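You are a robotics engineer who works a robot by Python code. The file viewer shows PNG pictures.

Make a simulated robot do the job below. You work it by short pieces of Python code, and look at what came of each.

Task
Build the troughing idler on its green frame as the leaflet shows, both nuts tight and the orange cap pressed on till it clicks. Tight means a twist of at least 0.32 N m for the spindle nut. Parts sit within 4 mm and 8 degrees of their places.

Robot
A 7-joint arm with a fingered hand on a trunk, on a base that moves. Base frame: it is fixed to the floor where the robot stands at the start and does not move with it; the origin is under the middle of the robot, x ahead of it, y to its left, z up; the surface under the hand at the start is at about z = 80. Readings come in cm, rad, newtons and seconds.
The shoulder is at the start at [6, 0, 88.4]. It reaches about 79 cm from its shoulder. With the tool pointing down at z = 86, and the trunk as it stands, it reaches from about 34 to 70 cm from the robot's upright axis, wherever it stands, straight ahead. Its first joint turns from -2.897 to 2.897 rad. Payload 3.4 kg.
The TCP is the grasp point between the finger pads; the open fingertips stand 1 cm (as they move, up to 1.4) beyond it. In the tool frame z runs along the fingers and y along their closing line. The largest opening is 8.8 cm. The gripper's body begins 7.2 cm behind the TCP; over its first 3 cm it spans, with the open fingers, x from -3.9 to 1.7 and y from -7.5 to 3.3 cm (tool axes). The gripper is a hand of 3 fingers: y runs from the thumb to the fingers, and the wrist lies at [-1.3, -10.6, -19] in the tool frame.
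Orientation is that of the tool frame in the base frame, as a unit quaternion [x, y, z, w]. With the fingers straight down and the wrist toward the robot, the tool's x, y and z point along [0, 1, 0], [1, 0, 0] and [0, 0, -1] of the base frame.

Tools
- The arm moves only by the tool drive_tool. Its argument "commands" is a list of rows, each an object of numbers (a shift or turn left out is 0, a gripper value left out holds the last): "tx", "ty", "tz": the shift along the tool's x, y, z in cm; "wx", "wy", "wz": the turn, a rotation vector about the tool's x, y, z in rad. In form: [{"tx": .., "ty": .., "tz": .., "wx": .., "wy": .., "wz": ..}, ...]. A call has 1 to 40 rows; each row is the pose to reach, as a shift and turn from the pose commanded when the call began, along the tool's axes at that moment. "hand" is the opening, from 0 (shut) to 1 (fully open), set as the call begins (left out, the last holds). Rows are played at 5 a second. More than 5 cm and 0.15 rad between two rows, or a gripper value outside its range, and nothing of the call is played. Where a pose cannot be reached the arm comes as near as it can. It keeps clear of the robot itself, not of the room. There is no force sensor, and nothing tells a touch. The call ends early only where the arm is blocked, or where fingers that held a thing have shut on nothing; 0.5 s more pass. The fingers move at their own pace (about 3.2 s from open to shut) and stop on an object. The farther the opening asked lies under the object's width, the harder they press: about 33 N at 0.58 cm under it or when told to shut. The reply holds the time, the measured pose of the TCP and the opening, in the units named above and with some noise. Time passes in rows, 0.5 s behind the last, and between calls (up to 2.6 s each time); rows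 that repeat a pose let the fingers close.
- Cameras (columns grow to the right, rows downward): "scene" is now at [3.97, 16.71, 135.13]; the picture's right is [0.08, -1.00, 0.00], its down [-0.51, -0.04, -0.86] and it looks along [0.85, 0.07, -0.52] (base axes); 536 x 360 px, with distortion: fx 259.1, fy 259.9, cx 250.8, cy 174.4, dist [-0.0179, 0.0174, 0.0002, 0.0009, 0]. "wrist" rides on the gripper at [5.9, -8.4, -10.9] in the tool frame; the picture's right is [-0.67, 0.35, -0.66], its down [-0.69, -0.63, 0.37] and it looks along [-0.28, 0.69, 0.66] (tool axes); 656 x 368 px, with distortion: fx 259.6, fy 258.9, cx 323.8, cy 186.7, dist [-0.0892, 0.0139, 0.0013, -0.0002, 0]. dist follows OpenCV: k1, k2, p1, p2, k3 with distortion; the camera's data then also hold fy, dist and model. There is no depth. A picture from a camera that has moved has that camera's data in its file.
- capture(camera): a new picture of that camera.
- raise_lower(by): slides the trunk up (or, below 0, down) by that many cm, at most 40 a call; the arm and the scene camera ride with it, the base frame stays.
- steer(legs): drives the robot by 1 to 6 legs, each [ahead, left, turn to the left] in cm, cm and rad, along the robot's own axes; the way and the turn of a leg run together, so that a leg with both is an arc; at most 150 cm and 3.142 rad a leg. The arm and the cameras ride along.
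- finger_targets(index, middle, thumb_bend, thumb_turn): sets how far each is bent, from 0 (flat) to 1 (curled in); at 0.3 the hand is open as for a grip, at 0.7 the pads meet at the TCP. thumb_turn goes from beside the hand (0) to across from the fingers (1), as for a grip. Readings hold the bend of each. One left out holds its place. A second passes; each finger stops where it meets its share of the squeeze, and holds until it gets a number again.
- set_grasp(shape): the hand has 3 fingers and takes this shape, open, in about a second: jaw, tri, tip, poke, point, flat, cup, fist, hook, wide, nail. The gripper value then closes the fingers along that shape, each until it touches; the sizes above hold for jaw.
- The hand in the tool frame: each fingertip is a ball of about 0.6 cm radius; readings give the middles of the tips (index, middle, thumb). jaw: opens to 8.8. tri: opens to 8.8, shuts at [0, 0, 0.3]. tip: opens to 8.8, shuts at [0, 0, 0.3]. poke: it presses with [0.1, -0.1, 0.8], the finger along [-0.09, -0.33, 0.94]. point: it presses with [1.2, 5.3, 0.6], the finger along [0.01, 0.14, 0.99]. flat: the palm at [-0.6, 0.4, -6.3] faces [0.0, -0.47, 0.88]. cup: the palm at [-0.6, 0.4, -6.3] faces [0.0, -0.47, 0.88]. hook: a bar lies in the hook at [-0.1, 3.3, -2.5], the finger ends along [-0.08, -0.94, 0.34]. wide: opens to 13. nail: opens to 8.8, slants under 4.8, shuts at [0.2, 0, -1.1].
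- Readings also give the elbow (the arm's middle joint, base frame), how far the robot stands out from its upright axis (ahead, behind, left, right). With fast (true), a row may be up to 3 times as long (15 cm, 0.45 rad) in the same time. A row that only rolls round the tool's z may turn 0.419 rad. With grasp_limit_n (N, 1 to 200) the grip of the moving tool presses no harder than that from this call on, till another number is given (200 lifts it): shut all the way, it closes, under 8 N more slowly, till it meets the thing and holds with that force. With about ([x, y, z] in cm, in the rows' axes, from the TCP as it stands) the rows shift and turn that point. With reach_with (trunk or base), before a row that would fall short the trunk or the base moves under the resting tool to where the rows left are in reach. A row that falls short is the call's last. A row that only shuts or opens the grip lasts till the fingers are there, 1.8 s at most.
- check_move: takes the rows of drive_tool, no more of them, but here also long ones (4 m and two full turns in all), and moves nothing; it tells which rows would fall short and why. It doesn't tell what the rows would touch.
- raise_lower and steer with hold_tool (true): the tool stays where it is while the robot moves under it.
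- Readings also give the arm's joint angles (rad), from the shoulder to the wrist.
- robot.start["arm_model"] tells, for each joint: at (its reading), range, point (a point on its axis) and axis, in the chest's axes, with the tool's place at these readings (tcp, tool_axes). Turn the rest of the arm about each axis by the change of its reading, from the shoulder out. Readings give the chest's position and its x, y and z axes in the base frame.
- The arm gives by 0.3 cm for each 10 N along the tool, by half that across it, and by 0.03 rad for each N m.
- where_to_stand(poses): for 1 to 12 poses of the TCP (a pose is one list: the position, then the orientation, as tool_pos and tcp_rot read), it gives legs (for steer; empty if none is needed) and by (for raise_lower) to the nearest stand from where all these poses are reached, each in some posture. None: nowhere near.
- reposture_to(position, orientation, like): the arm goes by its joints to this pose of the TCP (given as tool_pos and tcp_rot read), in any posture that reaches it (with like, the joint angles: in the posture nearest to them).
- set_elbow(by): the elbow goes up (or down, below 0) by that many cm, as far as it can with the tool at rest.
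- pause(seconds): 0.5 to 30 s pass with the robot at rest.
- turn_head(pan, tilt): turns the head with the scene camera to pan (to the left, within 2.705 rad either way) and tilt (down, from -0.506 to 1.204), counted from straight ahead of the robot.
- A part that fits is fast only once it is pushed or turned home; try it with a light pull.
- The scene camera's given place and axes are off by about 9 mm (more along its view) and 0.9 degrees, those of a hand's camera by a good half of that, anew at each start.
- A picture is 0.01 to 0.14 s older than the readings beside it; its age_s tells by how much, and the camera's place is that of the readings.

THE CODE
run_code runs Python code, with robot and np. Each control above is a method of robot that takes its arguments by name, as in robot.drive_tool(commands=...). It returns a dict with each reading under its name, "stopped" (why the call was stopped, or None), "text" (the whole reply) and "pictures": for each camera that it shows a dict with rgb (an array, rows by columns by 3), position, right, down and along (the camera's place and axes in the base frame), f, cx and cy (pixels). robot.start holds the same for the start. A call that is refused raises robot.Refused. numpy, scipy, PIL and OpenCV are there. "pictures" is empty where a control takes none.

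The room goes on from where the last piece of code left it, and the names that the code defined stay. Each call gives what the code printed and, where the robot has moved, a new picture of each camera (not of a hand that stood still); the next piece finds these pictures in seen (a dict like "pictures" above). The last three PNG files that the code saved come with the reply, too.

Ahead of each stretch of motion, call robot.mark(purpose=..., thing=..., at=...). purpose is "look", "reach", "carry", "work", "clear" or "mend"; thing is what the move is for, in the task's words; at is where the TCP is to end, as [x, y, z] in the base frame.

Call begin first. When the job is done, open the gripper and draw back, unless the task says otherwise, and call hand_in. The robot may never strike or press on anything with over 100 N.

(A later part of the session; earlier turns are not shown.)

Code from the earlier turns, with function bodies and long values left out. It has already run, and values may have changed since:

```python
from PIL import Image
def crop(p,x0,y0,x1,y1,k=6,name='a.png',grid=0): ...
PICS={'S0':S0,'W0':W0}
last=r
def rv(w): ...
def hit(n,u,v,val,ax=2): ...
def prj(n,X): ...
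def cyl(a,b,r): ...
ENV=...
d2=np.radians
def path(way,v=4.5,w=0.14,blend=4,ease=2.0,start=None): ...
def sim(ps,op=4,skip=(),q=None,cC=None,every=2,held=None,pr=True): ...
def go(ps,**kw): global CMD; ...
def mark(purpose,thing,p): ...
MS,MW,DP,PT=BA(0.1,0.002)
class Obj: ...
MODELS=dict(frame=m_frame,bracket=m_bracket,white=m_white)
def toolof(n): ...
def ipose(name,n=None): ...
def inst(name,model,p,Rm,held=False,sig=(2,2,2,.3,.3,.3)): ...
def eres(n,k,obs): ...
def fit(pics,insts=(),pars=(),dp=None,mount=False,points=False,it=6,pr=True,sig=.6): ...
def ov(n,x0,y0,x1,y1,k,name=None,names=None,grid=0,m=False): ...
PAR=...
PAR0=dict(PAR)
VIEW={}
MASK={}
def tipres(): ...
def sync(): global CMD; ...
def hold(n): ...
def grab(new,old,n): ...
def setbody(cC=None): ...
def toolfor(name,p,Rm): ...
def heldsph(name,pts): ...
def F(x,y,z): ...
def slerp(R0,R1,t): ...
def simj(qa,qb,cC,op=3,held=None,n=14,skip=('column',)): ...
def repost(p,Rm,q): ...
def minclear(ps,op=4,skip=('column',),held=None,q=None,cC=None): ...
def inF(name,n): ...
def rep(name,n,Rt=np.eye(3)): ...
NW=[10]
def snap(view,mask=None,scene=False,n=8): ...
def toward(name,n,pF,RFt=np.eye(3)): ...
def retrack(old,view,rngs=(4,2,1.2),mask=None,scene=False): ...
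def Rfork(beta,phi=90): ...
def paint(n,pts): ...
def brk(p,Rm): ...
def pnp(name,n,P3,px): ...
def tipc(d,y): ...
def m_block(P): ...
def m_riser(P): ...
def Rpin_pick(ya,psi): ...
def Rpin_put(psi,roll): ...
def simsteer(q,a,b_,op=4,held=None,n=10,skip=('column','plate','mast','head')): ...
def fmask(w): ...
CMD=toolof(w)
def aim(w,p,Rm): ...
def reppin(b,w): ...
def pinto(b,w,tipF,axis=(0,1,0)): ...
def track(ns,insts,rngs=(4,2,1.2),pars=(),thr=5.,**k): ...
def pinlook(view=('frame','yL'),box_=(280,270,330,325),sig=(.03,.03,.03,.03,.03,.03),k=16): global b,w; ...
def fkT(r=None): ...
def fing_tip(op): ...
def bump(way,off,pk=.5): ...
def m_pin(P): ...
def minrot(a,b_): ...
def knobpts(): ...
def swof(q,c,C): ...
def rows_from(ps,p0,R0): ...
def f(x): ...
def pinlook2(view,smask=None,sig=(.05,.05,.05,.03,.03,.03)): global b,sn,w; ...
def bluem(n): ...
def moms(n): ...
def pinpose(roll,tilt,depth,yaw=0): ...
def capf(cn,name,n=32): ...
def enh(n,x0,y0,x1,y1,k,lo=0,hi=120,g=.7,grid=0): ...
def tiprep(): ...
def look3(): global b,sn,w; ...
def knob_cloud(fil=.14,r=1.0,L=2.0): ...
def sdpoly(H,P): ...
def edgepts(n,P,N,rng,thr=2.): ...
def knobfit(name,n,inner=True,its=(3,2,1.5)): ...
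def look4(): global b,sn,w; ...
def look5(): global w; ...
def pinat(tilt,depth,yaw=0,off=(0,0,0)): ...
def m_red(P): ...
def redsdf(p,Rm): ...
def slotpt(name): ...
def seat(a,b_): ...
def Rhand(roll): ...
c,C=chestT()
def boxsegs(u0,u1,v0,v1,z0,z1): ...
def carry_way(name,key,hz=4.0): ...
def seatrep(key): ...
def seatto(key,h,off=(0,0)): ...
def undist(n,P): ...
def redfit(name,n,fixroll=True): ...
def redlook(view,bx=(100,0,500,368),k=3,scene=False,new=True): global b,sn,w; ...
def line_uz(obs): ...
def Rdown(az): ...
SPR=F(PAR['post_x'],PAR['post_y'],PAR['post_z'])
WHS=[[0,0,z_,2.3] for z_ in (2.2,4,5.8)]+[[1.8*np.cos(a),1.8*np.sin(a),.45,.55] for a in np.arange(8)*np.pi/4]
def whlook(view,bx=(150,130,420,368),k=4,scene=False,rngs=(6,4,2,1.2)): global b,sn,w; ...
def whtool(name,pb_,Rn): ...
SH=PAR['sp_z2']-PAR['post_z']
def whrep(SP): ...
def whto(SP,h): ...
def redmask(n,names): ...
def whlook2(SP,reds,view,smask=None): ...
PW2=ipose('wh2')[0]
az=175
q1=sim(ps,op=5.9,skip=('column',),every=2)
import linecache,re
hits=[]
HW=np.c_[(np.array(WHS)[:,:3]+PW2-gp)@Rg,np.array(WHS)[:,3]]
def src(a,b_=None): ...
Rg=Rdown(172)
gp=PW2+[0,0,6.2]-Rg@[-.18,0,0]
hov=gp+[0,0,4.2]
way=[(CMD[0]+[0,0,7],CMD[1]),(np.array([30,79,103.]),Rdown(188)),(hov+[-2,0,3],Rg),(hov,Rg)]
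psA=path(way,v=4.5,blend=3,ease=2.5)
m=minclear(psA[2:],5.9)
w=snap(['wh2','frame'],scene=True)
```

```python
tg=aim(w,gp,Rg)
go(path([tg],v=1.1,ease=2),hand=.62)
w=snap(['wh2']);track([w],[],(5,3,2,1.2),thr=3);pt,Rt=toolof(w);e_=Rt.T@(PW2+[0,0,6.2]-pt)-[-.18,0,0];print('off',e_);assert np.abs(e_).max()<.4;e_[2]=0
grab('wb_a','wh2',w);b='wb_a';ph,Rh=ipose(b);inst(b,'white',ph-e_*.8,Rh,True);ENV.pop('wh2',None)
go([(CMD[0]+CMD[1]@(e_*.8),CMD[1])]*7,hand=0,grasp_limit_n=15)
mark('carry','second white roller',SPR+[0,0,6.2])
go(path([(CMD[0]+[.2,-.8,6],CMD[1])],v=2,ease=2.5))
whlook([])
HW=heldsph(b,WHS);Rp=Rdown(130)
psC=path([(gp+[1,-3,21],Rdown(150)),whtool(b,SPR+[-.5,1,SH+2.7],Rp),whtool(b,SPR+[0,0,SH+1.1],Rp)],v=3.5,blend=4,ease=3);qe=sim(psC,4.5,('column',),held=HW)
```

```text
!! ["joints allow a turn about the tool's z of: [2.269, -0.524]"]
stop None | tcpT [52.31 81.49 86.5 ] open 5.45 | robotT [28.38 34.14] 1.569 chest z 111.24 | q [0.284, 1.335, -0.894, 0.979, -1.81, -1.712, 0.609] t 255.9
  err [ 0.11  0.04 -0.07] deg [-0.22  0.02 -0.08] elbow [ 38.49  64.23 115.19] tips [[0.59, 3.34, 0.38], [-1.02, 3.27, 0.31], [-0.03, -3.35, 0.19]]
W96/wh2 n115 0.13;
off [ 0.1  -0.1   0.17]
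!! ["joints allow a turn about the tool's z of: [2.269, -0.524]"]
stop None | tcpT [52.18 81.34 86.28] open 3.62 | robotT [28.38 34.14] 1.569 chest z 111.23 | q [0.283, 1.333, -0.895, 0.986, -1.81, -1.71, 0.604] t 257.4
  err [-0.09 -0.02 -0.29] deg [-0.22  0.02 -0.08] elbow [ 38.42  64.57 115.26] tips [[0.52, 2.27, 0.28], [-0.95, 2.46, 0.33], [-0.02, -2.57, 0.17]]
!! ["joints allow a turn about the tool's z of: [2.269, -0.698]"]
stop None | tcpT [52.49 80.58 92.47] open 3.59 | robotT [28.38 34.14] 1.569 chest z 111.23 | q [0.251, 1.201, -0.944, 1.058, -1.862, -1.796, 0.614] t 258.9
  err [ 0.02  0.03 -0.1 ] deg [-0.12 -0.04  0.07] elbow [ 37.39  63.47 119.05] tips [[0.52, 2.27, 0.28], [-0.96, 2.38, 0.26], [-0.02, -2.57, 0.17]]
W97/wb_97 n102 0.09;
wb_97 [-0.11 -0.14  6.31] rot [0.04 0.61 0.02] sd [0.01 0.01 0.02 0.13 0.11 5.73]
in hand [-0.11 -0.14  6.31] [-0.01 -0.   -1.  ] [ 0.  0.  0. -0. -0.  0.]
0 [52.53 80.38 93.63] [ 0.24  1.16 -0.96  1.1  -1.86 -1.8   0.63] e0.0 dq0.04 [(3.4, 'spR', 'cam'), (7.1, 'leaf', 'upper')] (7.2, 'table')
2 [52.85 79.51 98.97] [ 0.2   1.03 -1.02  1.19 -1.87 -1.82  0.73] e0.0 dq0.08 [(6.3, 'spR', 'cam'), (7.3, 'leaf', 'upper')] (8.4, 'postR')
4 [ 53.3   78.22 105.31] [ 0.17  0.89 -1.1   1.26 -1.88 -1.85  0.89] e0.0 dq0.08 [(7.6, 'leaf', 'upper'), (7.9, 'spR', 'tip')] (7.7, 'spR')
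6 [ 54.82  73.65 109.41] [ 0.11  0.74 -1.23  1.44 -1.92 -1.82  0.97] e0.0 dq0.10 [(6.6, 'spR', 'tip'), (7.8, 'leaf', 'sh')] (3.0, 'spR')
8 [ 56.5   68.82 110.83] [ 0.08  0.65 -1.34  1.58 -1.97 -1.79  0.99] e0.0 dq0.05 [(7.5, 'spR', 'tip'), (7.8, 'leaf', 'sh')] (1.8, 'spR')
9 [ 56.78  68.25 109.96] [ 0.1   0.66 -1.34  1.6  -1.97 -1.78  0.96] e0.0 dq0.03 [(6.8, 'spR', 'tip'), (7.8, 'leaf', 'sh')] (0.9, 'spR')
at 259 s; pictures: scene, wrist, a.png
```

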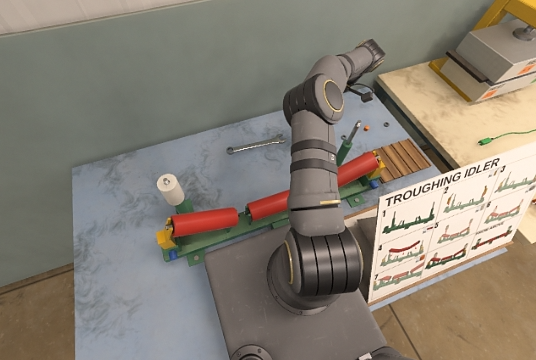

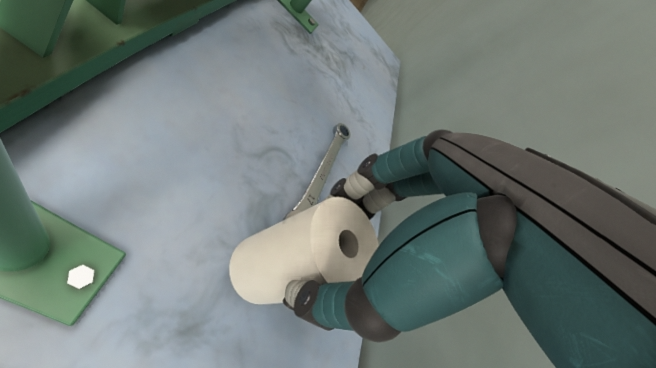

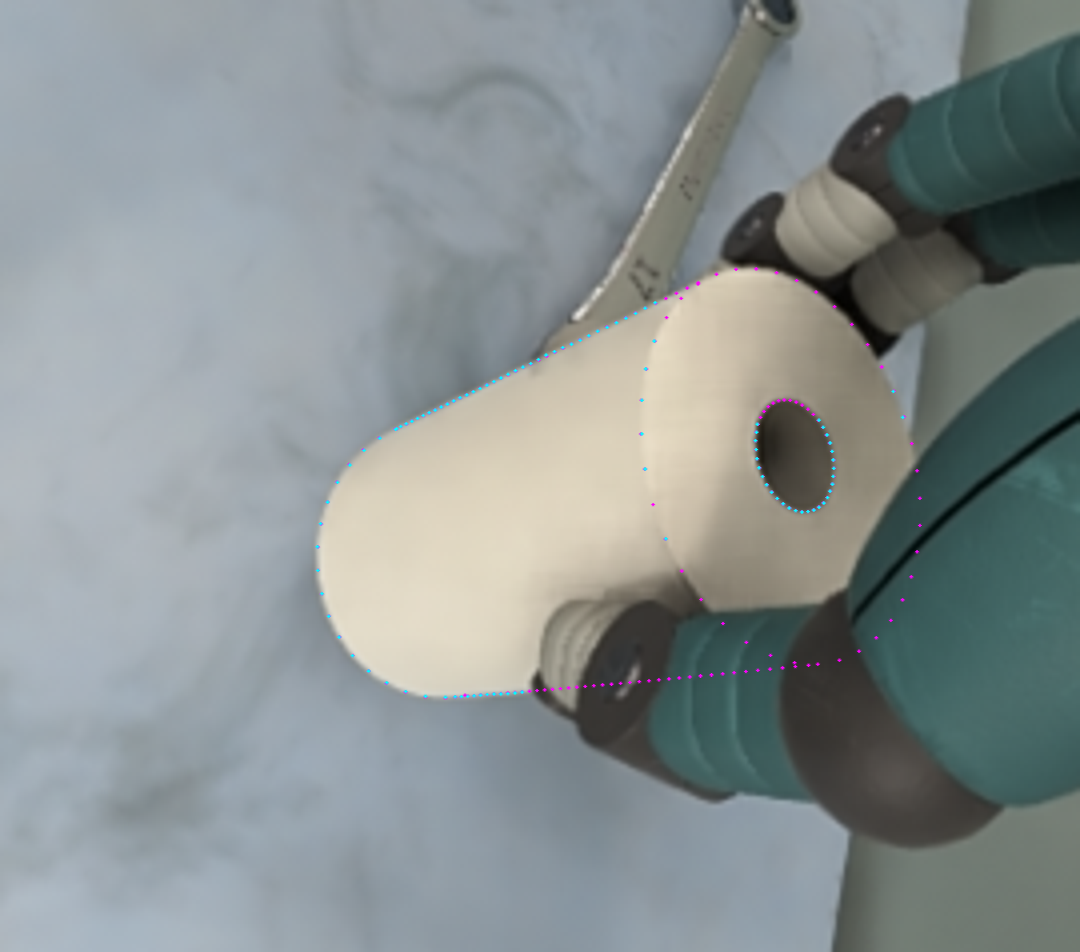

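```python
psC=path([(gp+[1,-3,23],Rdown(150)),whtool(b,SPR+[-.5,1,SH+3],Rp),whtool(b,SPR+[0,0,SH+1.2],Rp)],v=3.5,blend=4,ease=3);m=minclear(psC,4.5,held=HW);print(m);assert m['arm'][0]>1.2 and m['e']<.05 and m['held'][0]>.5
go(psC);print(swof(np.array(last['joint angles']),c,C))
whlook2(SPR,['rR','rC'],['frame','yR2']);ov(w,0,0,656,368,2,'b.png',m=True)
```

```text
{'arm': (3.5, 'spR', 'cam', 0), 'held': (1.0, 'spR', 9), 'e': np.float64(0.0), 'dq': np.float64(0.12), 'q': array([ 0.1 ,  0.65, -1.34,  1.6 , -1.97, -1.78,  0.96])}
!! ["joints allow a turn about the tool's z of: [2.094, -1.047]"]
stop None | tcpT [ 56.78  68.04 110.07] open 3.56 | robotT [28.38 34.14] 1.569 chest z 111.19 | q [0.152, 0.564, -1.208, 1.597, -2.061, -1.709, 0.997] t 261.3
  err [ 0.   -0.22  0.01] deg [-0.05  0.3  -0.29] elbow [ 33.9   54.25 132.86] tips [[0.52, 2.27, 0.28], [-0.87, 2.42, 0.24], [-0.1, -2.59, 0.17]]
(np.float64(0.5751863146895458), array([ 34.23,  54.67, 132.51]))
W98/wb_98 n101 0.12;
wb_98 [-0.15 -0.14  6.33] rot [0.25 0.18 0.32] sd [0.01 0.01 0.02 0.14 0.12 5.7 ]
in hand [-0.15 -0.14  6.33] [-0.01  0.   -1.  ] [ 0.  0.  0.  0. -0. -0.]
W98/wb_98 n101 0.11; W98/frame n211 0.53; W98/yR2 n53 0.37;
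wb_98 [-0.16 -0.14  6.33] rot [0.25 0.18 0.52] sd [0.01 0.01 0.02 0.14 0.12 5.66]
bottom [ 0.01 -0.16 10.69] axis [0.01 0.   1.  ]
[-0.02 -0.07 -0.15] [-0.02  0.04  0.03]
at 261 s; pictures: scene, wrist, a.png, b.png
```

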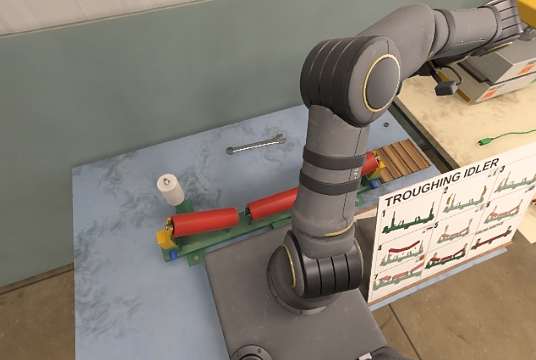

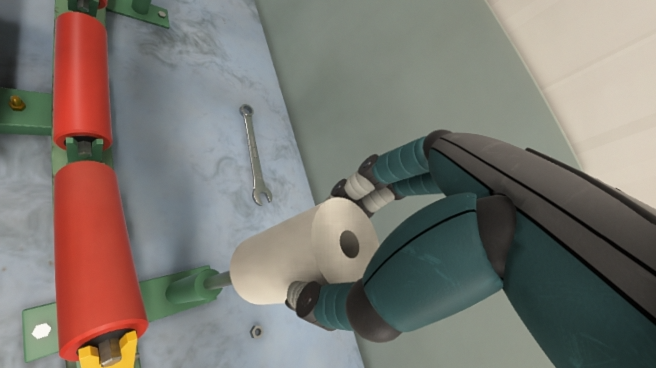

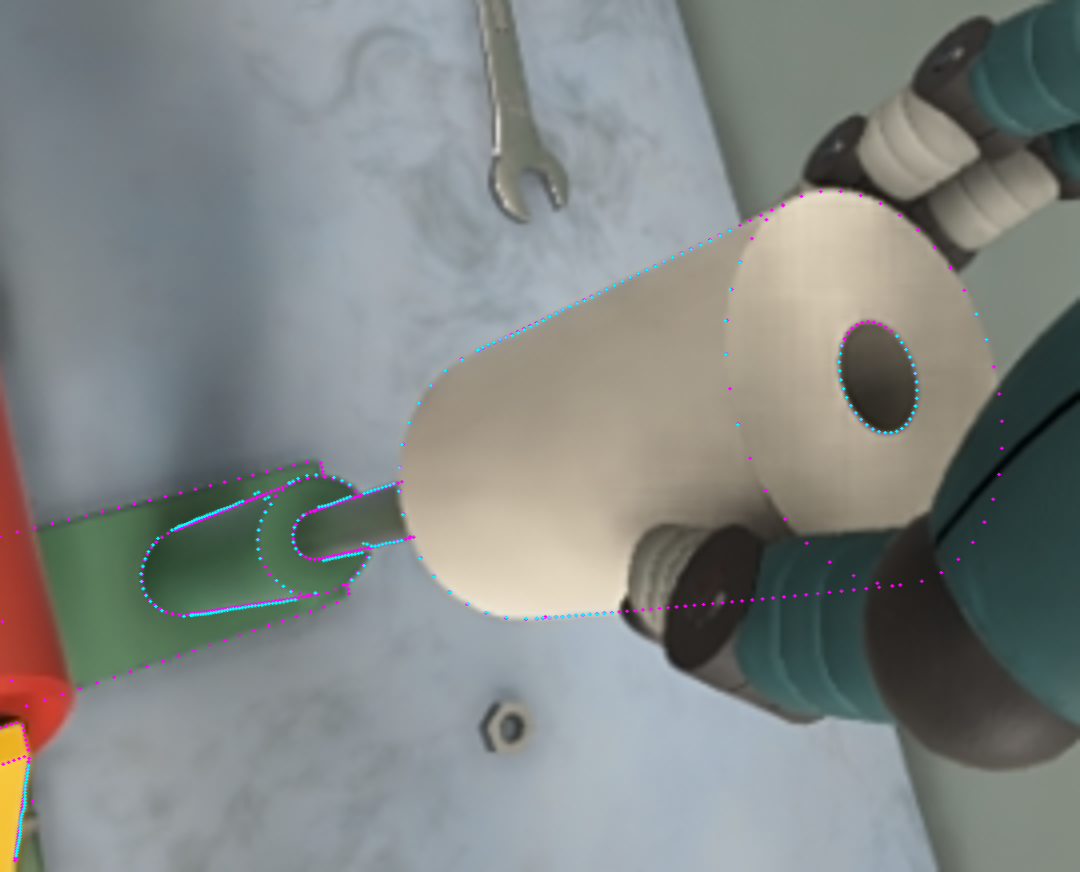

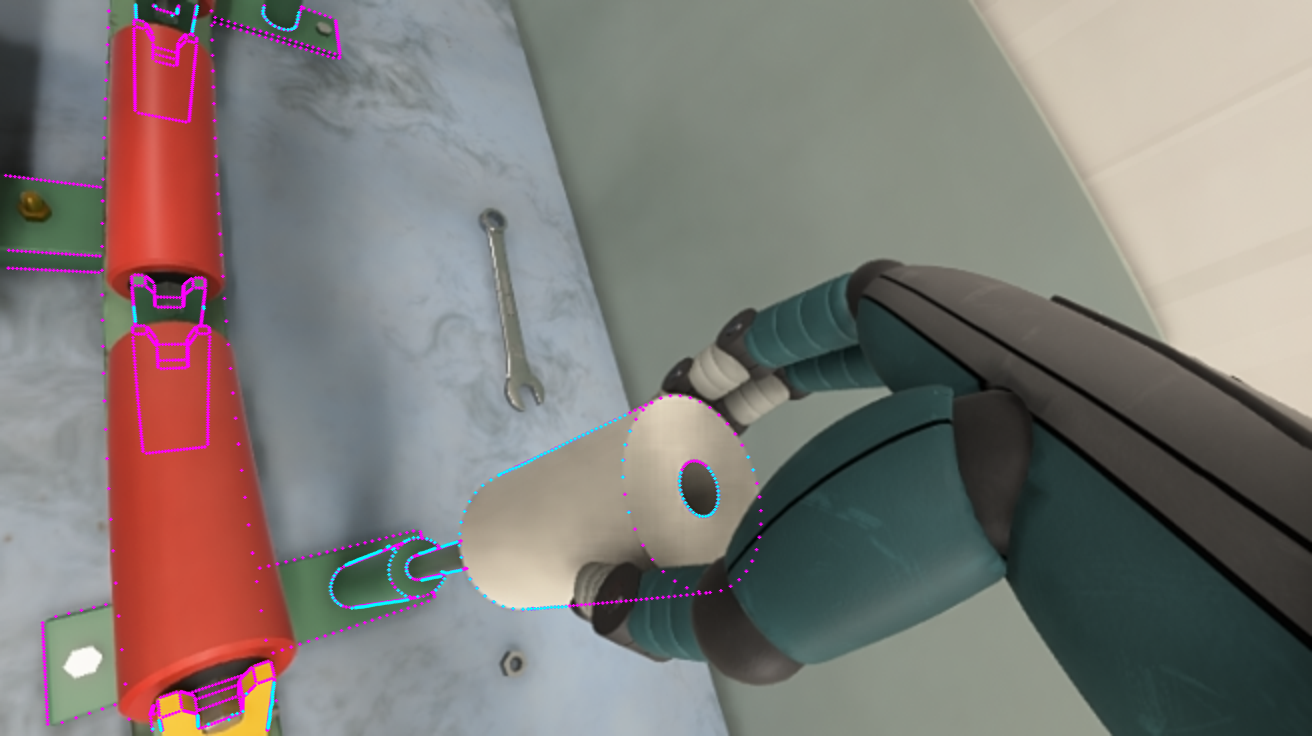

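```python
w98=w
go(path([whto(SPR,SH+.3)],v=.3,ease=1.2))
whlook2(SPR,['rR','rC'],['frame','yR2'])
p,Rm=ipose(b,w);e_=p-SPR
if np.linalg.norm(e_[:2])<.2 and e_[2]>SH:
    go([whto(SPR,SH+h) for h in (.2,0,-.25,-.5,-.75)])
    whlook2(SPR,['rR','rC'],['frame','yR2'])
```

```text
!! ["joints allow a turn about the tool's z of: [2.094, -1.222]"]
stop None | tcpT [ 56.74  68.32 109.23] open 3.55 | robotT [28.38 34.14] 1.569 chest z 111.19 | q [0.145, 0.567, -1.204, 1.614, -2.056, -1.682, 0.979] t 262.4
  err [ 0.01 -0.07 -0.03] deg [-0.1  -0.15 -0.18] elbow [ 33.9   54.81 132.52] tips [[0.52, 2.27, 0.28], [-0.87, 2.42, 0.24], [0.06, -2.6, 0.2]]
W99/wb_99 n101 0.12;
wb_99 [-0.14 -0.13  6.34] rot [0.01 0.09 0.02] sd [0.01 0.01 0.02 0.15 0.12 5.73]
in hand [-0.14 -0.13  6.34] [-0.01  0.   -1.  ] [ 0.  0.  0. -0.  0.  0.]
W99/wb_99 n101 0.12; W99/frame n186 0.61; W99/yR2 n50 0.29;
wb_99 [-0.14 -0.13  6.34] rot [0.01 0.09 0.02] sd [0.01 0.01 0.02 0.15 0.12 5.73]
bottom [0.08 0.06 9.94] axis [-0.01  0.    1.  ]
[ 0.02 -0.02 -0.12] [-0.04  0.05  0.15]
!! ["joints allow a turn about the tool's z of: [2.094, -1.222]"]
stop None | tcpT [ 56.81  68.24 108.05] open 3.55 | robotT [28.38 34.14] 1.569 chest z 111.19 | q [0.157, 0.583, -1.187, 1.637, -2.042, -1.67, 0.953] t 263.8
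  err [ 0.12 -0.08 -0.12] deg [ 0.14  0.08 -0.06] elbow [ 34.    54.97 132.32] tips [[0.52, 2.27, 0.28], [-0.96, 2.28, 0.26], [0.1, -2.59, 0.2]]
W100/wb_100 n96 0.13;
wb_100 [-0.05 -0.13  6.33] rot [-0.14  0.17  0.01] sd [0.01 0.01 0.03 0.16 0.12 5.73]
in hand [-0.05 -0.13  6.33] [-0.01 -0.   -1.  ] [ 0.  0.  0. -0.  0.  0.]
W100/wb_100 n95 0.13; W100/frame n164 0.52; W100/yR2 n28 0.15;
wb_100 [-0.05 -0.13  6.33] rot [-0.15  0.16  0.01] sd [0.01 0.01 0.03 0.16 0.13 5.73]
bottom [-0.07 -0.03  8.77] axis [ 0.01 -0.    1.  ]
[ 0.11  0.03 -0.07] [-0.02 -0.14  0.06]
at 264 s; pictures: scene, wrist, a.png
```

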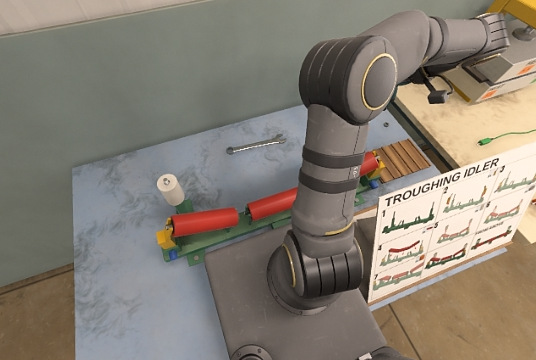

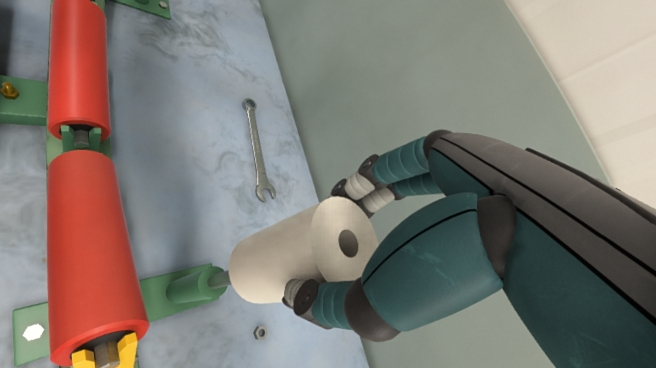

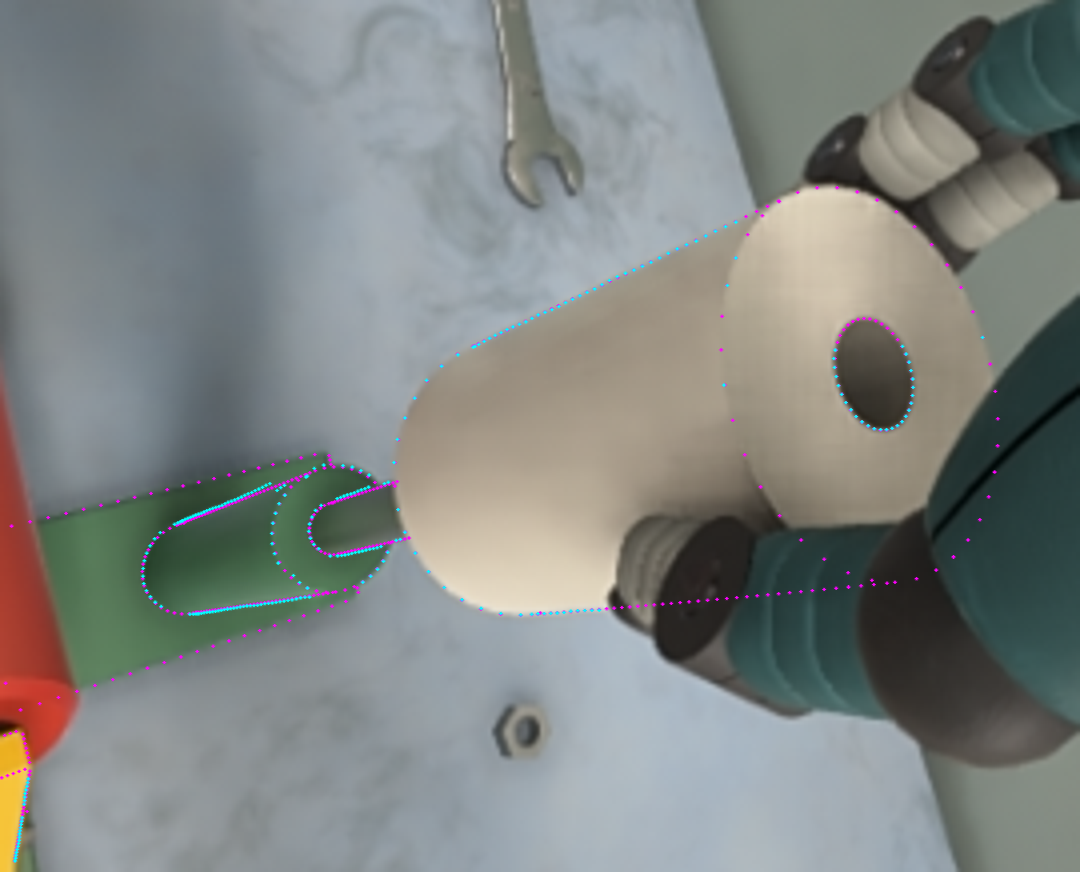

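```python
go([whto(SPR+[-.03,0,0],h) for h in (8.6,8.4,8.2,8.0,7.75,7.5)])
whlook2(SPR,['rR','rC'],['frame','yR2'])
```

```text
!! ["joints allow a turn about the tool's z of: [2.094, -4.363]"]
stop None | tcpT [ 56.65  68.33 106.76] open 3.53 | robotT [28.38 34.14] 1.569 chest z 111.2 | q [0.15, 0.593, -1.18, 1.667, -2.035, -1.639, 0.93] t 265.5
  err [-0.04 -0.04 -0.14] deg [ 0.03 -0.25 -0.06] elbow [ 34.08  55.04 132.18] tips [[0.52, 2.27, 0.28], [-0.96, 2.28, 0.26], [-0.02, -2.59, 0.18]]
W101/wb_101 n98 0.10;
wb_101 [-0.13 -0.17  6.33] rot [ 0.41 -0.28 -0.  ] sd [0.01 0.01 0.02 0.15 0.12 5.73]
in hand [-0.13 -0.17  6.33] [-0.01  0.01 -1.  ] [ 0.  0.  0.  0. -0. -0.]
W101/wb_101 n97 0.10; W101/frame n154 0.68; W101/yR2 n42 0.28;
wb_101 [-0.13 -0.17  6.33] rot [ 0.41 -0.28 -0.  ] sd [0.01 0.01 0.02 0.15 0.12 5.73]
bottom [0.01 0.07 7.54] axis [-0.01  0.    1.  ]
[-0.03 -0.04 -0.09] [-0.03  0.06  0.08]
at 266 s; pictures: scene, wrist, a.png
```

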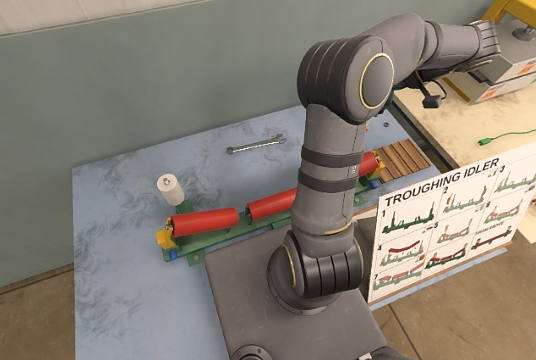

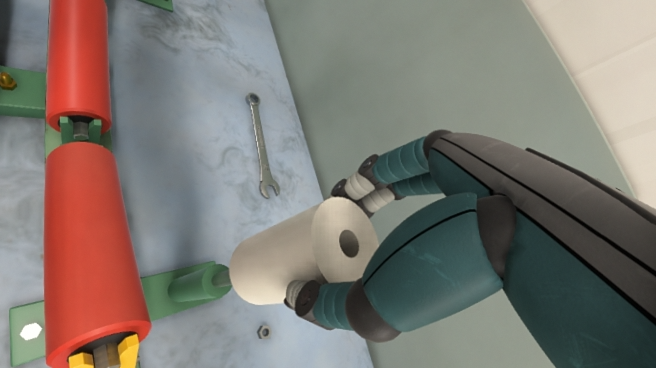

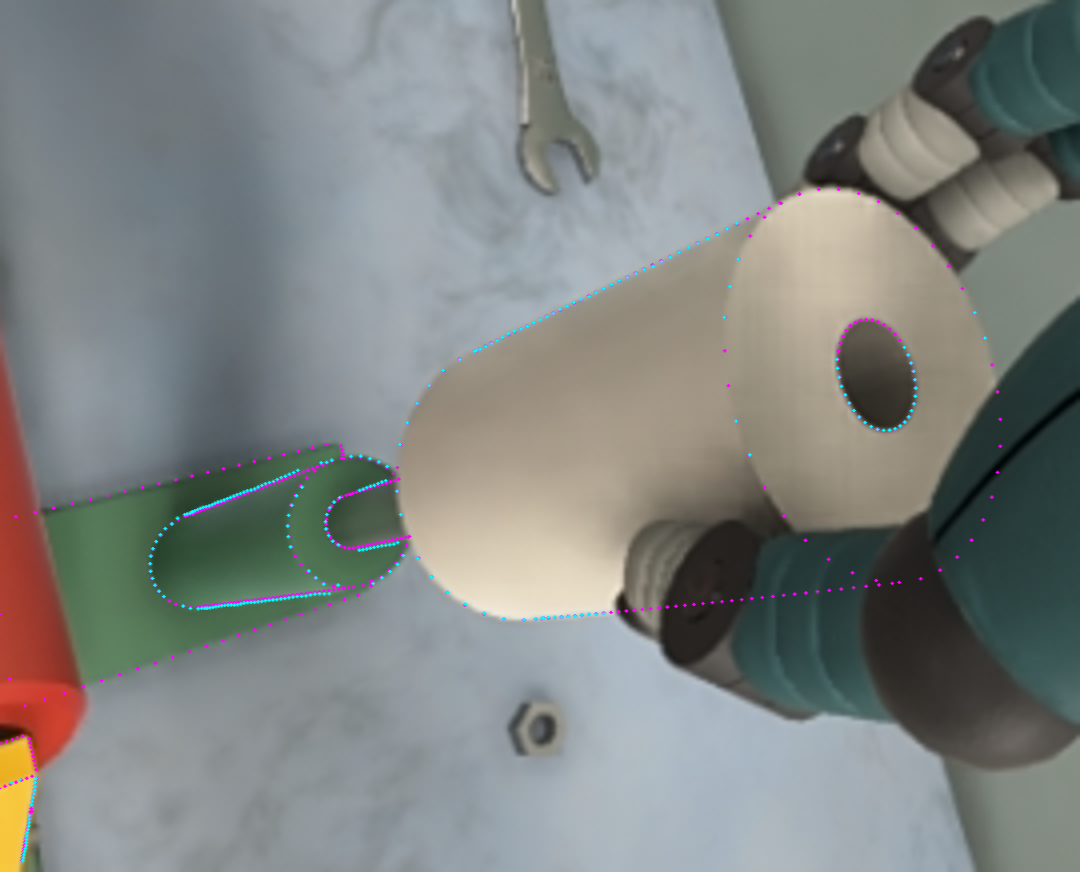

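```python
p,Rm=ipose(b,w);d_=np.array([0,-.03,0])
ps=path([(CMD[0]+d_+[0,0,-1],CMD[1]),(CMD[0]+d_+[0,0,-(p-SPR)[2]-.08],CMD[1])],v=.8,blend=.3,ease=2);print(minclear(ps,4.5))
go(ps)
whlook2(SPR,['rR','rC'],['frame'])
```

```text
{'arm': (1.4, 'spR', 'tip', 5), 'held': (99,), 'e': np.float64(0.0), 'dq': np.float64(0.02), 'q': array([ 0.21,  0.72, -1.08,  1.76, -1.94, -1.53,  0.78])}
!! ["joints allow a turn about the tool's z of: [2.094, -4.363]"]
stop None | tcpT [56.73 68.29 99.27] open 3.54 | robotT [28.38 34.14] 1.569 chest z 111.2 | q [0.211, 0.707, -1.077, 1.77, -1.941, -1.525, 0.777] t 268.1
  err [ 0.04 -0.04 -0.01] deg [ 0.12 -0.17 -0.06] elbow [ 35.58  57.43 130.41] tips [[0.52, 2.27, 0.28], [-0.96, 2.28, 0.26], [-0.02, -2.59, 0.18]]
W102/wb_102 n78 0.18;
wb_102 [-0.06 -0.17  6.21] rot [-0.1   0.84  0.01] sd [0.01 0.01 0.04 0.25 0.18 5.73]
in hand [-0.06 -0.17  6.21] [-0.02  0.01 -1.  ] [0. 0. 0. 0. 0. 0.]
W102/wb_102 n67 0.14; W102/frame n103 0.50;
wb_102 [-0.07 -0.17  6.25] rot [0.14 0.88 0.01] sd [0.02 0.02 0.06 0.39 0.2  5.73]
bottom [-0.07  0.02  0.04] axis [0.   0.01 1.  ]
[ 0.02 -0.04 -0.  ] [-0.11  0.06 -0.01]
at 268 s; pictures: scene, wrist, a.png
```

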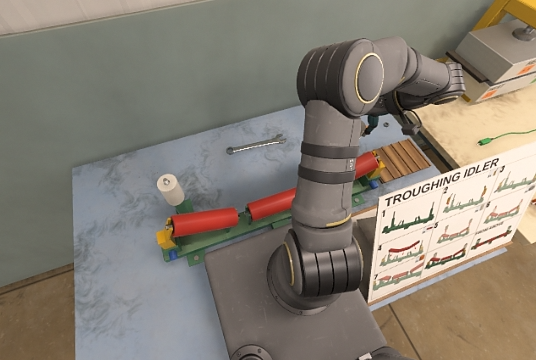

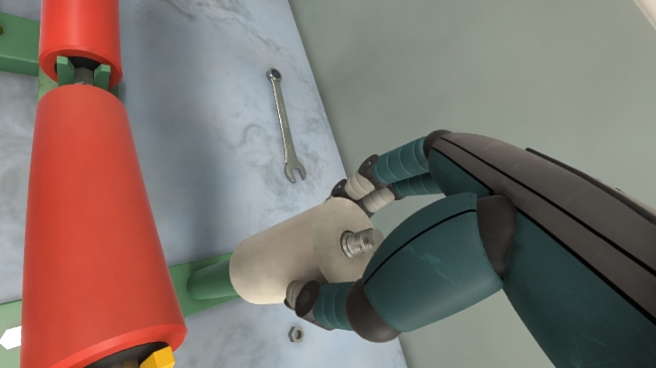

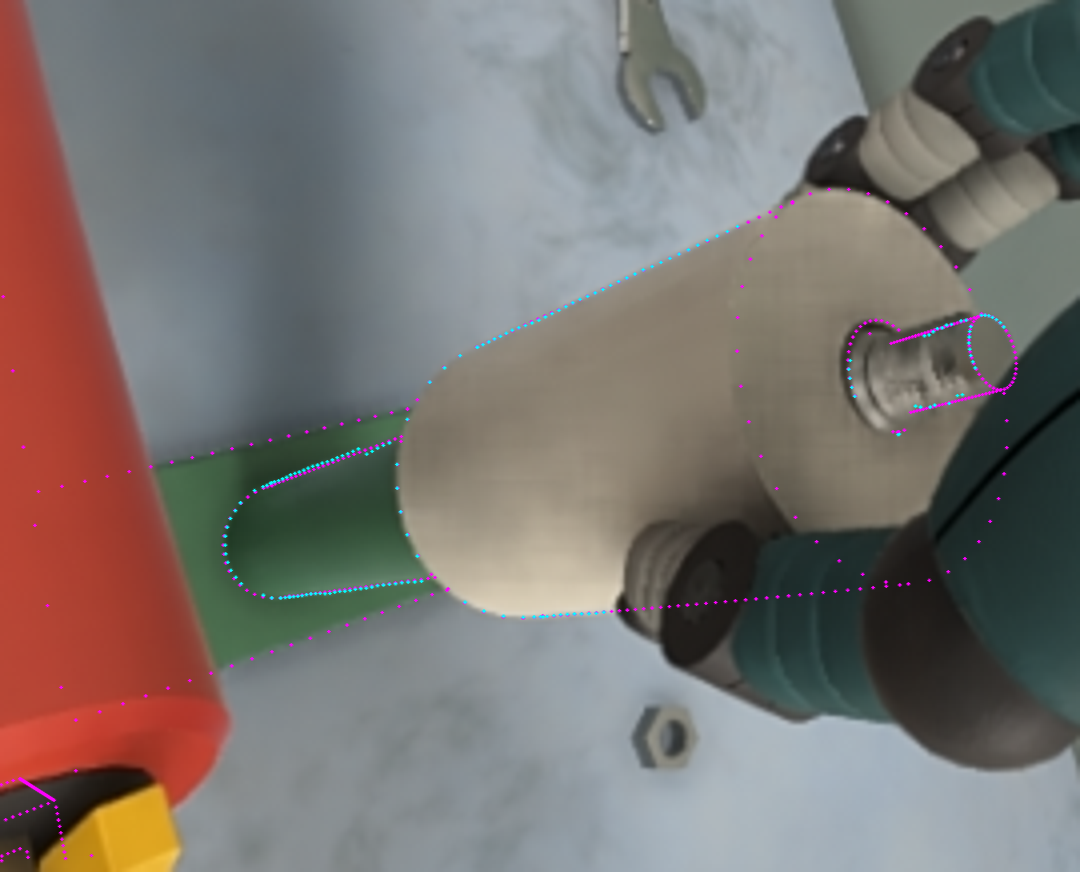

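```python
mark('clear','second white roller',SPR+[0,0,14])
go([(CMD[0]+[0,0,-.05],CMD[1])]*4,hand=.66)
inst('wR','white',SPR,np.eye(3),False,sig=(.05,.05,.3,.01,.01,.01));ENV['wR']=cyl(SPR,SPR+[0,0,8],2.25)
w=snap(['frame','wR']);capf('wrist',w,32);MASK[w]=fmask(w)+redmask(w,['rR','rC']);track([w],['wR'],(3,2,1.2),thr=3);w103=w;print(w)
Image.fromarray(np.hstack([crop(PICS[w],325,205,395,275,9,None,10),crop(PICS[w],279,317,314,352,18,None,5)])).save('a.png')
def grep(pat,n=60):
    k_=0
    for k,v in list(linecache.cache.items()):
        if len(v)>=3 and k.startswith('code'):
            for i,l in enumerate(v[2]):
                if re.search(pat,l): print(k,i,l.rstrip()[:220]);k_+=1
                if k_>n: return
grep(r'class Obj|def match|def fit\(|def fmask|def capf|def cap\(|def ov\(|def edgepts|MODELS\[|MODELS=|^HUE|HUE\[')
```

```text
!! ["joints allow a turn about the tool's z of: [2.094, -4.363]"]
stop None | tcpT [56.51 68.25 99.15] open 5.72 | robotT [28.38 34.14] 1.569 chest z 111.2 | q [0.213, 0.71, -1.075, 1.772, -1.941, -1.524, 0.775] t 270.0
  err [-0.19 -0.09 -0.08] deg [ 0.12 -0.17 -0.06] elbow [ 35.72  57.34 129.96] tips [[0.57, 3.42, 0.24], [-0.9, 3.48, 0.29], [0.01, -3.57, 0.28]]
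W103/frame n91 0.52; W103/wR n86 0.11;
wR [56.99 68.24 92.95] rot [-0.13  0.21  0.  ] sd [0.01 0.03 0.04 0.2  0.1  0.57]
W103
code6 17 def cap(c,name,n=1):
code27 5 class Obj:
code27 46 MODELS=dict(frame=m_frame,bracket=m_bracket,white=m_white)
code27 74     c,Rm=cam(n);H,W=PICS[n]['rgb'].shape[:2];obs={k:MODELS[INST[k]['model']](PAR) for k in names};ps={k:ipose(k,n) for k in names}
code27 92 HUE=dict(frame=(35,85,45),bracket=(14,32,90),red=(-8,9,90),cap=(5,20,110))
code27 93 def match(n,rng=2.,thr=5.,skip=('beam','foot','blk')):
code27 112             h0,h1,s0=HUE[md];f=lambda q:(((q[:,0]-h0)%180)<=h1-h0)&(q[:,1]>s0)
code27 118 def fit(pics,insts=(),pars=(),dp=None,mount=False,points=False,it=6,pr=True,sig=.6):
code27 160 def ov(n,x0,y0,x1,y1,k,name=None,names=None,grid=0,m=False):
code43 7 def fmask(w):
code68 7 MODELS.update(pin=m_pin,block=m_block,riser=m_riser);HUE['pin']=(102,122,95)
code74 1 def fmask(w):
code81 5 MODELS['pin']=m_pin;PAR['k_b']=PAR0['k_b']=.03;PAR['k_L']=PAR0['k_L']=2.0
code109 2 MODELS['pin']=m_pin
code129 0 def capf(cn,name,n=32):
code133 9 def edgepts(n,P,N,rng,thr=2.):
code143 6 MODELS['red']=m_red
code198 12 grep(r'class Obj|def match|def fit\(|def fmask|def capf|def cap\(|def ov\(|def edgepts|MODELS\[|MODELS=|^HUE|HUE\[')
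at 270 s; pictures: scene, wrist, a.png
```

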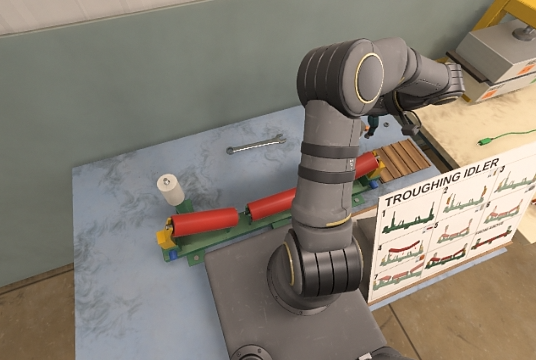

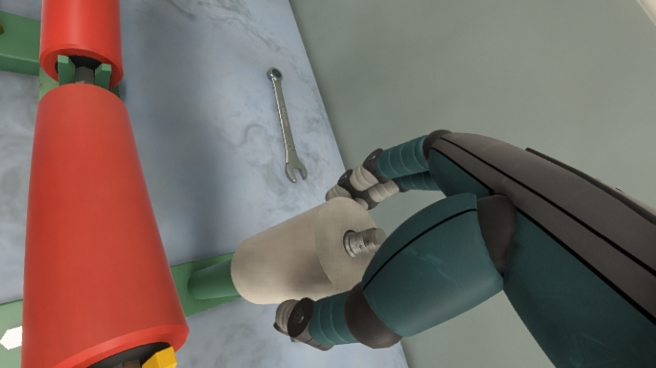

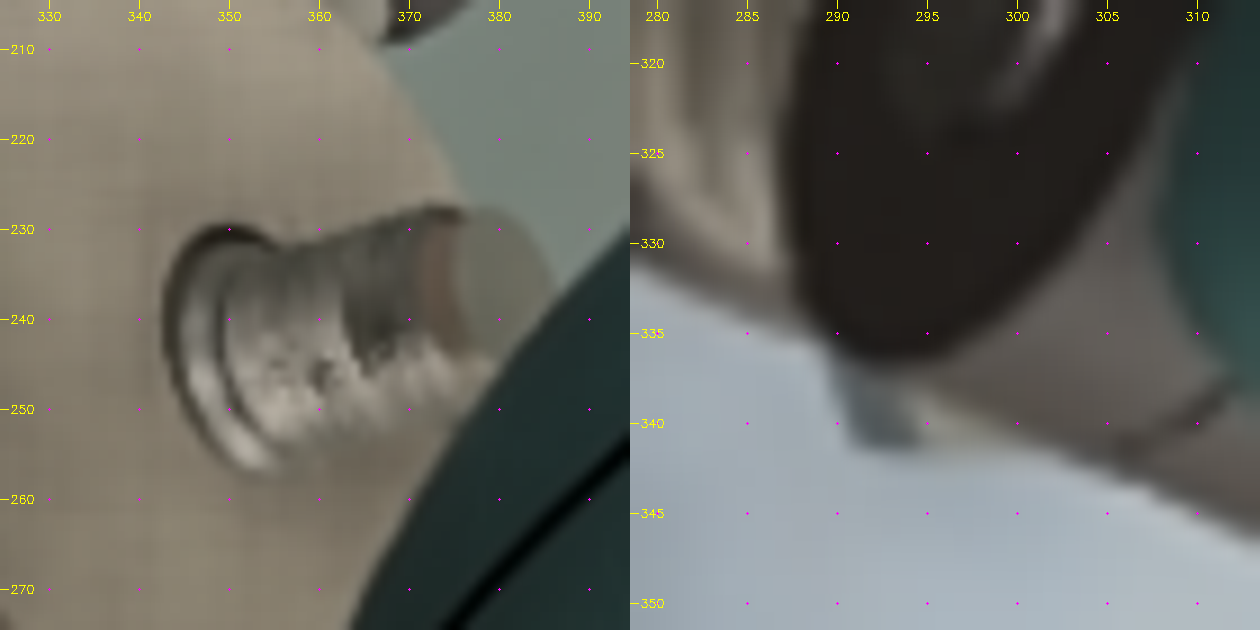

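```python
def m_nut(P):
    o=Obj();r_=P['n_af']/np.sqrt(3);a_=np.arange(6)*np.pi/3   # corners on +-x, flats face +-y
    o.prism([(r_*np.cos(t),r_*np.sin(t),0) for t in a_],[(r_*np.cos(t),r_*np.sin(t),P['n_h']) for t in a_],tag='hex')
    o.cyl((0,0,0),(0,0,P['n_h']),P['n_r'],'hole',solid=False,ends=(0,1));return o.done()
MODELS['nut']=m_nut
for k_,v_ in dict(n_af=1.7,n_h=.8,n_r=.5).items(): PAR[k_]=PAR0[k_]=v_
p1=hit('W102',297.7,333.8,80.8);print(p1,hit('W98',257.5,331.3,80.8))
inst('n1','nut',[p1[0],p1[1],80],rv([0,0,0]),False,sig=(.5,.5,0,0,0,.5))
inst('n2','nut',[83.6,77.5,80],rv([0,0,0]),False,sig=(.5,.5,0,0,0,.5))
def tile(ns,name,hw=14,k=12,m=False,raw=True):
    out=[]
    for n in ns:
        x,y=prj(n,ipose(name,n)[0]+ipose(name,n)[1]@[0,0,.4]).round().astype(int);H_,W_=PICS[n]['rgb'].shape[:2];x=int(np.clip(x,hw,W_-hw));y=int(np.clip(y,hw,H_-hw))
        a=[ov(n,x-hw,y-hw,x+hw,y+hw,k,names=[name],m=m)]
        if raw:a=[crop(PICS[n],x-hw,y-hw,x+hw,y+hw,k,None,5)]+a
        out.append(np.vstack(a))
    return np.hstack(out)
Image.fromarray(tile(['W68','W98','W101','W102'],'n1')).save('a.png')
Image.fromarray(tile(['W72','W74','W79','W81'],'n2')).save('b.png')
```

```text
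[65.83 77.84 80.8 ] [65.85 77.83 80.8 ]
at 270 s; pictures: a.png, b.png
```

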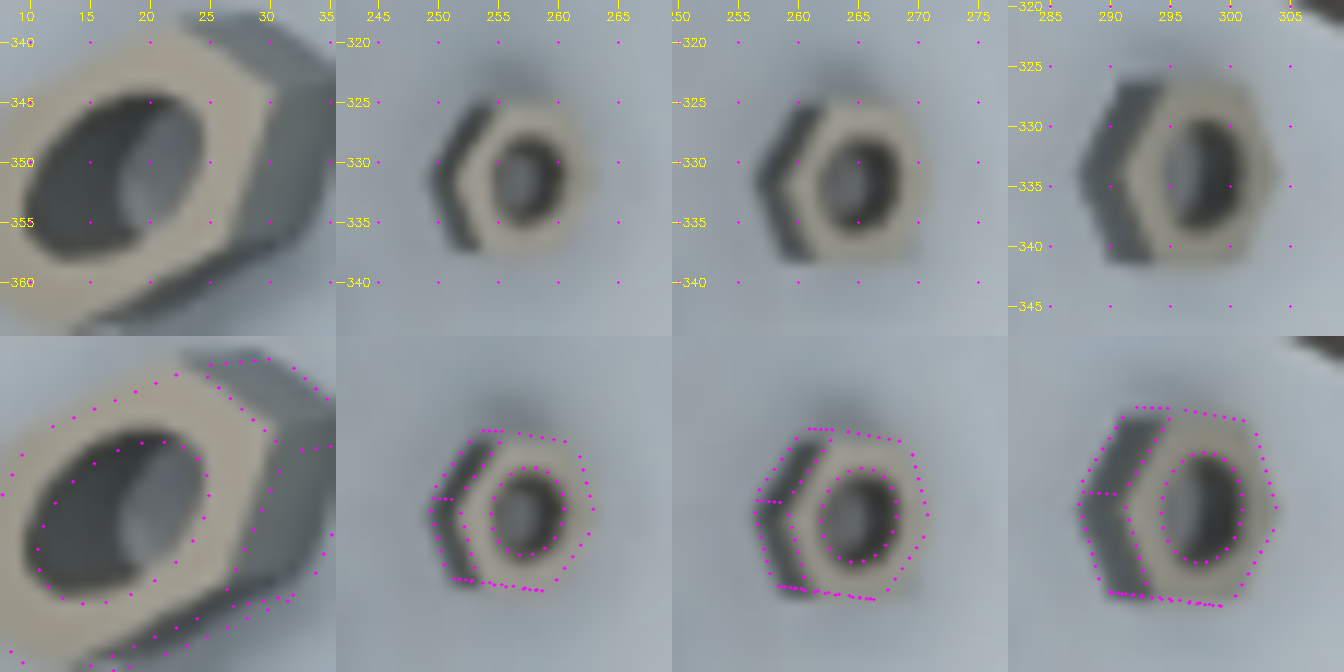

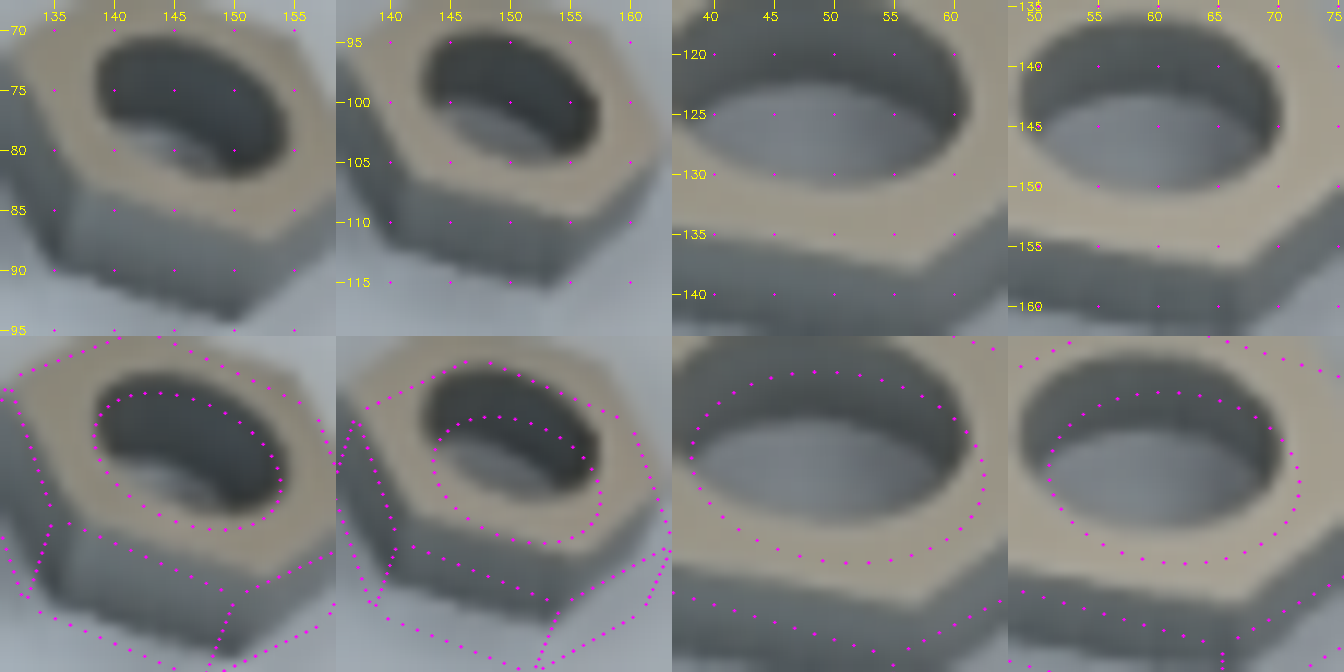

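```python
N1=['W68','W98','W99','W100','W101','W102'];N2=['W72','W73','W74','W79','W80','W81']
inst('n1','nut',[65.83,77.84,80],rv([0,0,d2(8)]),False,sig=(.5,.5,0,0,0,.5))
inst('n2','nut',[83.75,77.6,80],rv([0,0,d2(6)]),False,sig=(.5,.5,0,0,0,.5))
for n in N2: print(n,VIEW[n],DP.get(n))
print(hit('W74',150,99.5,80.8),hit('W72',146.5,76.5,80.8),hit('W81',59.5,143.5,80.8))
pp=np.mean([hit('W74',150,99.5,80.8),hit('W72',146.5,76.5,80.8),hit('W81',59.5,143.5,80.8)],0);inst('n2','nut',[pp[0],pp[1],80],rv([0,0,d2(6)]),False,sig=(.5,.5,0,0,0,.5))
for ns,k_ in((N1,'n1'),(N2,'n2')):
    for n in ns:
        if k_ not in VIEW[n]: VIEW[n]=VIEW[n]+[k_]
    track(ns,[k_],(3,2,1.2),thr=2)
track(N1+N2,['n1','n2'],(1.5,1.2),pars=('n_af','n_h','n_r'),thr=2)
for k_ in('n1','n2'): p,Rm=ipose(k_);print(k_,p,np.degrees(np.arctan2(Rm[1,0],Rm[0,0])))
Image.fromarray(tile(['W68','W98','W101','W102'],'n1',20,8,True)).save('a.png')
Image.fromarray(tile(['W72','W74','W79','W81'],'n2',27,6,True)).save('b.png')
```

```text
W72 ['frame', 'yR2', 'r2', 'r3'] [ 0.02 -0.14 -0.02 -0.   -0.    0.  ]
W73 ['r2', 'r3'] [-0.09 -0.08  0.03  0.   -0.    0.  ]
W74 ['r2_75b'] [ 0.  0.  0. -0. -0. -0.]
W79 ['r3b'] [ 0.03 -0.07 -0.   -0.   -0.   -0.  ]
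W80 ['r3b'] [-0.01 -0.08  0.01 -0.    0.   -0.  ]
W81 ['r3_81'] [0. 0. 0. 0. 0. 0.]
[83.84 77.81 80.8 ] [83.71 77.59 80.8 ] [83.65 77.71 80.8 ]
W68/r1_68 n125 0.37; W68/frame n312 0.32; W68/yR2 n117 0.29; W68/r2 n97 0.26; W68/r3 n44 0.27; W68/n1 n50 0.23; W98/wb_98 n102 0.11; W98/frame n222 0.53; W98/yR2 n53 0.36; W98/n1 n32 0.07; W99/wb_99 n102 0.13; W99/frame n188 0.61; W99/yR2 n49 0.28; W99/n1 n33 0.11; W100/wb_100 n96 0.12; W100/frame n168 0.60; W100/yR2 n29 0.15; W100/n1 n40 0.13; W101/wb_101 n97 0.09; W101/frame n156 0.68; W101/yR2 n42 0.26; W101/n1 n44 0.16; W102/wb_102 n70 0.17; W102/frame n102 0.54; W102/n1 n43 0.12;
n1 [65.89 77.83 80.  ] rot [ 0.   0.  -1.6] sd [0.01 0.01 1.32]
W72/r2 n120 0.29; W72/r3 n106 0.23; W72/n2 n89 0.12; W73/r2 n128 0.48; W73/r3 n60 0.19; W73/n2 n104 0.24; W74/r2_75b n125 0.21; W74/n2 n75 0.17; W79/r3b n125 0.18; W79/n2 n101 0.21; W80/r3b n122 0.29; W80/n2 n139 0.16; W81/r3_81 n110 0.24; W81/n2 n88 0.18;
n2 [83.71 77.71 80.  ] rot [0.   0.   3.89] sd [0.01 0.01 0.31]
W68/r1_68 n125 0.36; W68/frame n311 0.32; W68/yR2 n117 0.30; W68/r2 n97 0.28; W68/r3 n42 0.29; W68/n1 n51 0.10; W98/wb_98 n102 0.11; W98/frame n221 0.53; W98/yR2 n53 0.35; W98/n1 n32 0.17; W99/wb_99 n101 0.13; W99/frame n190 0.61; W99/yR2 n50 0.28; W99/n1 n33 0.23; W100/wb_100 n96 0.12; W100/frame n168 0.59; W100/yR2 n29 0.15; W100/n1 n40 0.16; W101/wb_101 n97 0.10; W101/frame n156 0.67; W101/yR2 n43 0.25; W101/n1 n44 0.16; W102/wb_102 n70 0.17; W102/frame n101 0.56; W102/n1 n48 0.20; W72/r2 n129 0.35; W72/r3 n100 0.26; W72/n2 n91 0.08; W73/r2 n125 0.53; W73/r3 n62 0.18; W73/n2 n105 0.15; W74/r2_75b n125 0.21; W74/n2 n77 0.11; W79/r3b n125 0.21; W79/n2 n104 0.13; W80/r3b n124 0.26; W80/n2 n140 0.11; W81/r3_81 n110 0.24; W81/n2 n89 0.11;
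n1 [65.89 77.83 80.  ] rot [ 0.    0.   -1.52] sd [0.01 0.01 1.29]
n2 [83.7  77.72 80.  ] rot [0.  0.  3.9] sd [0.01 0.01 0.3 ]
n_af 1.703(0.00), n_h 0.810(0.01), n_r 0.523(0.00)
n1 [65.89 77.83 80.  ] 6.483450487760556
n2 [83.7  77.72 80.  ] 9.895457496327895
at 270 s; pictures: a.png, b.png
```

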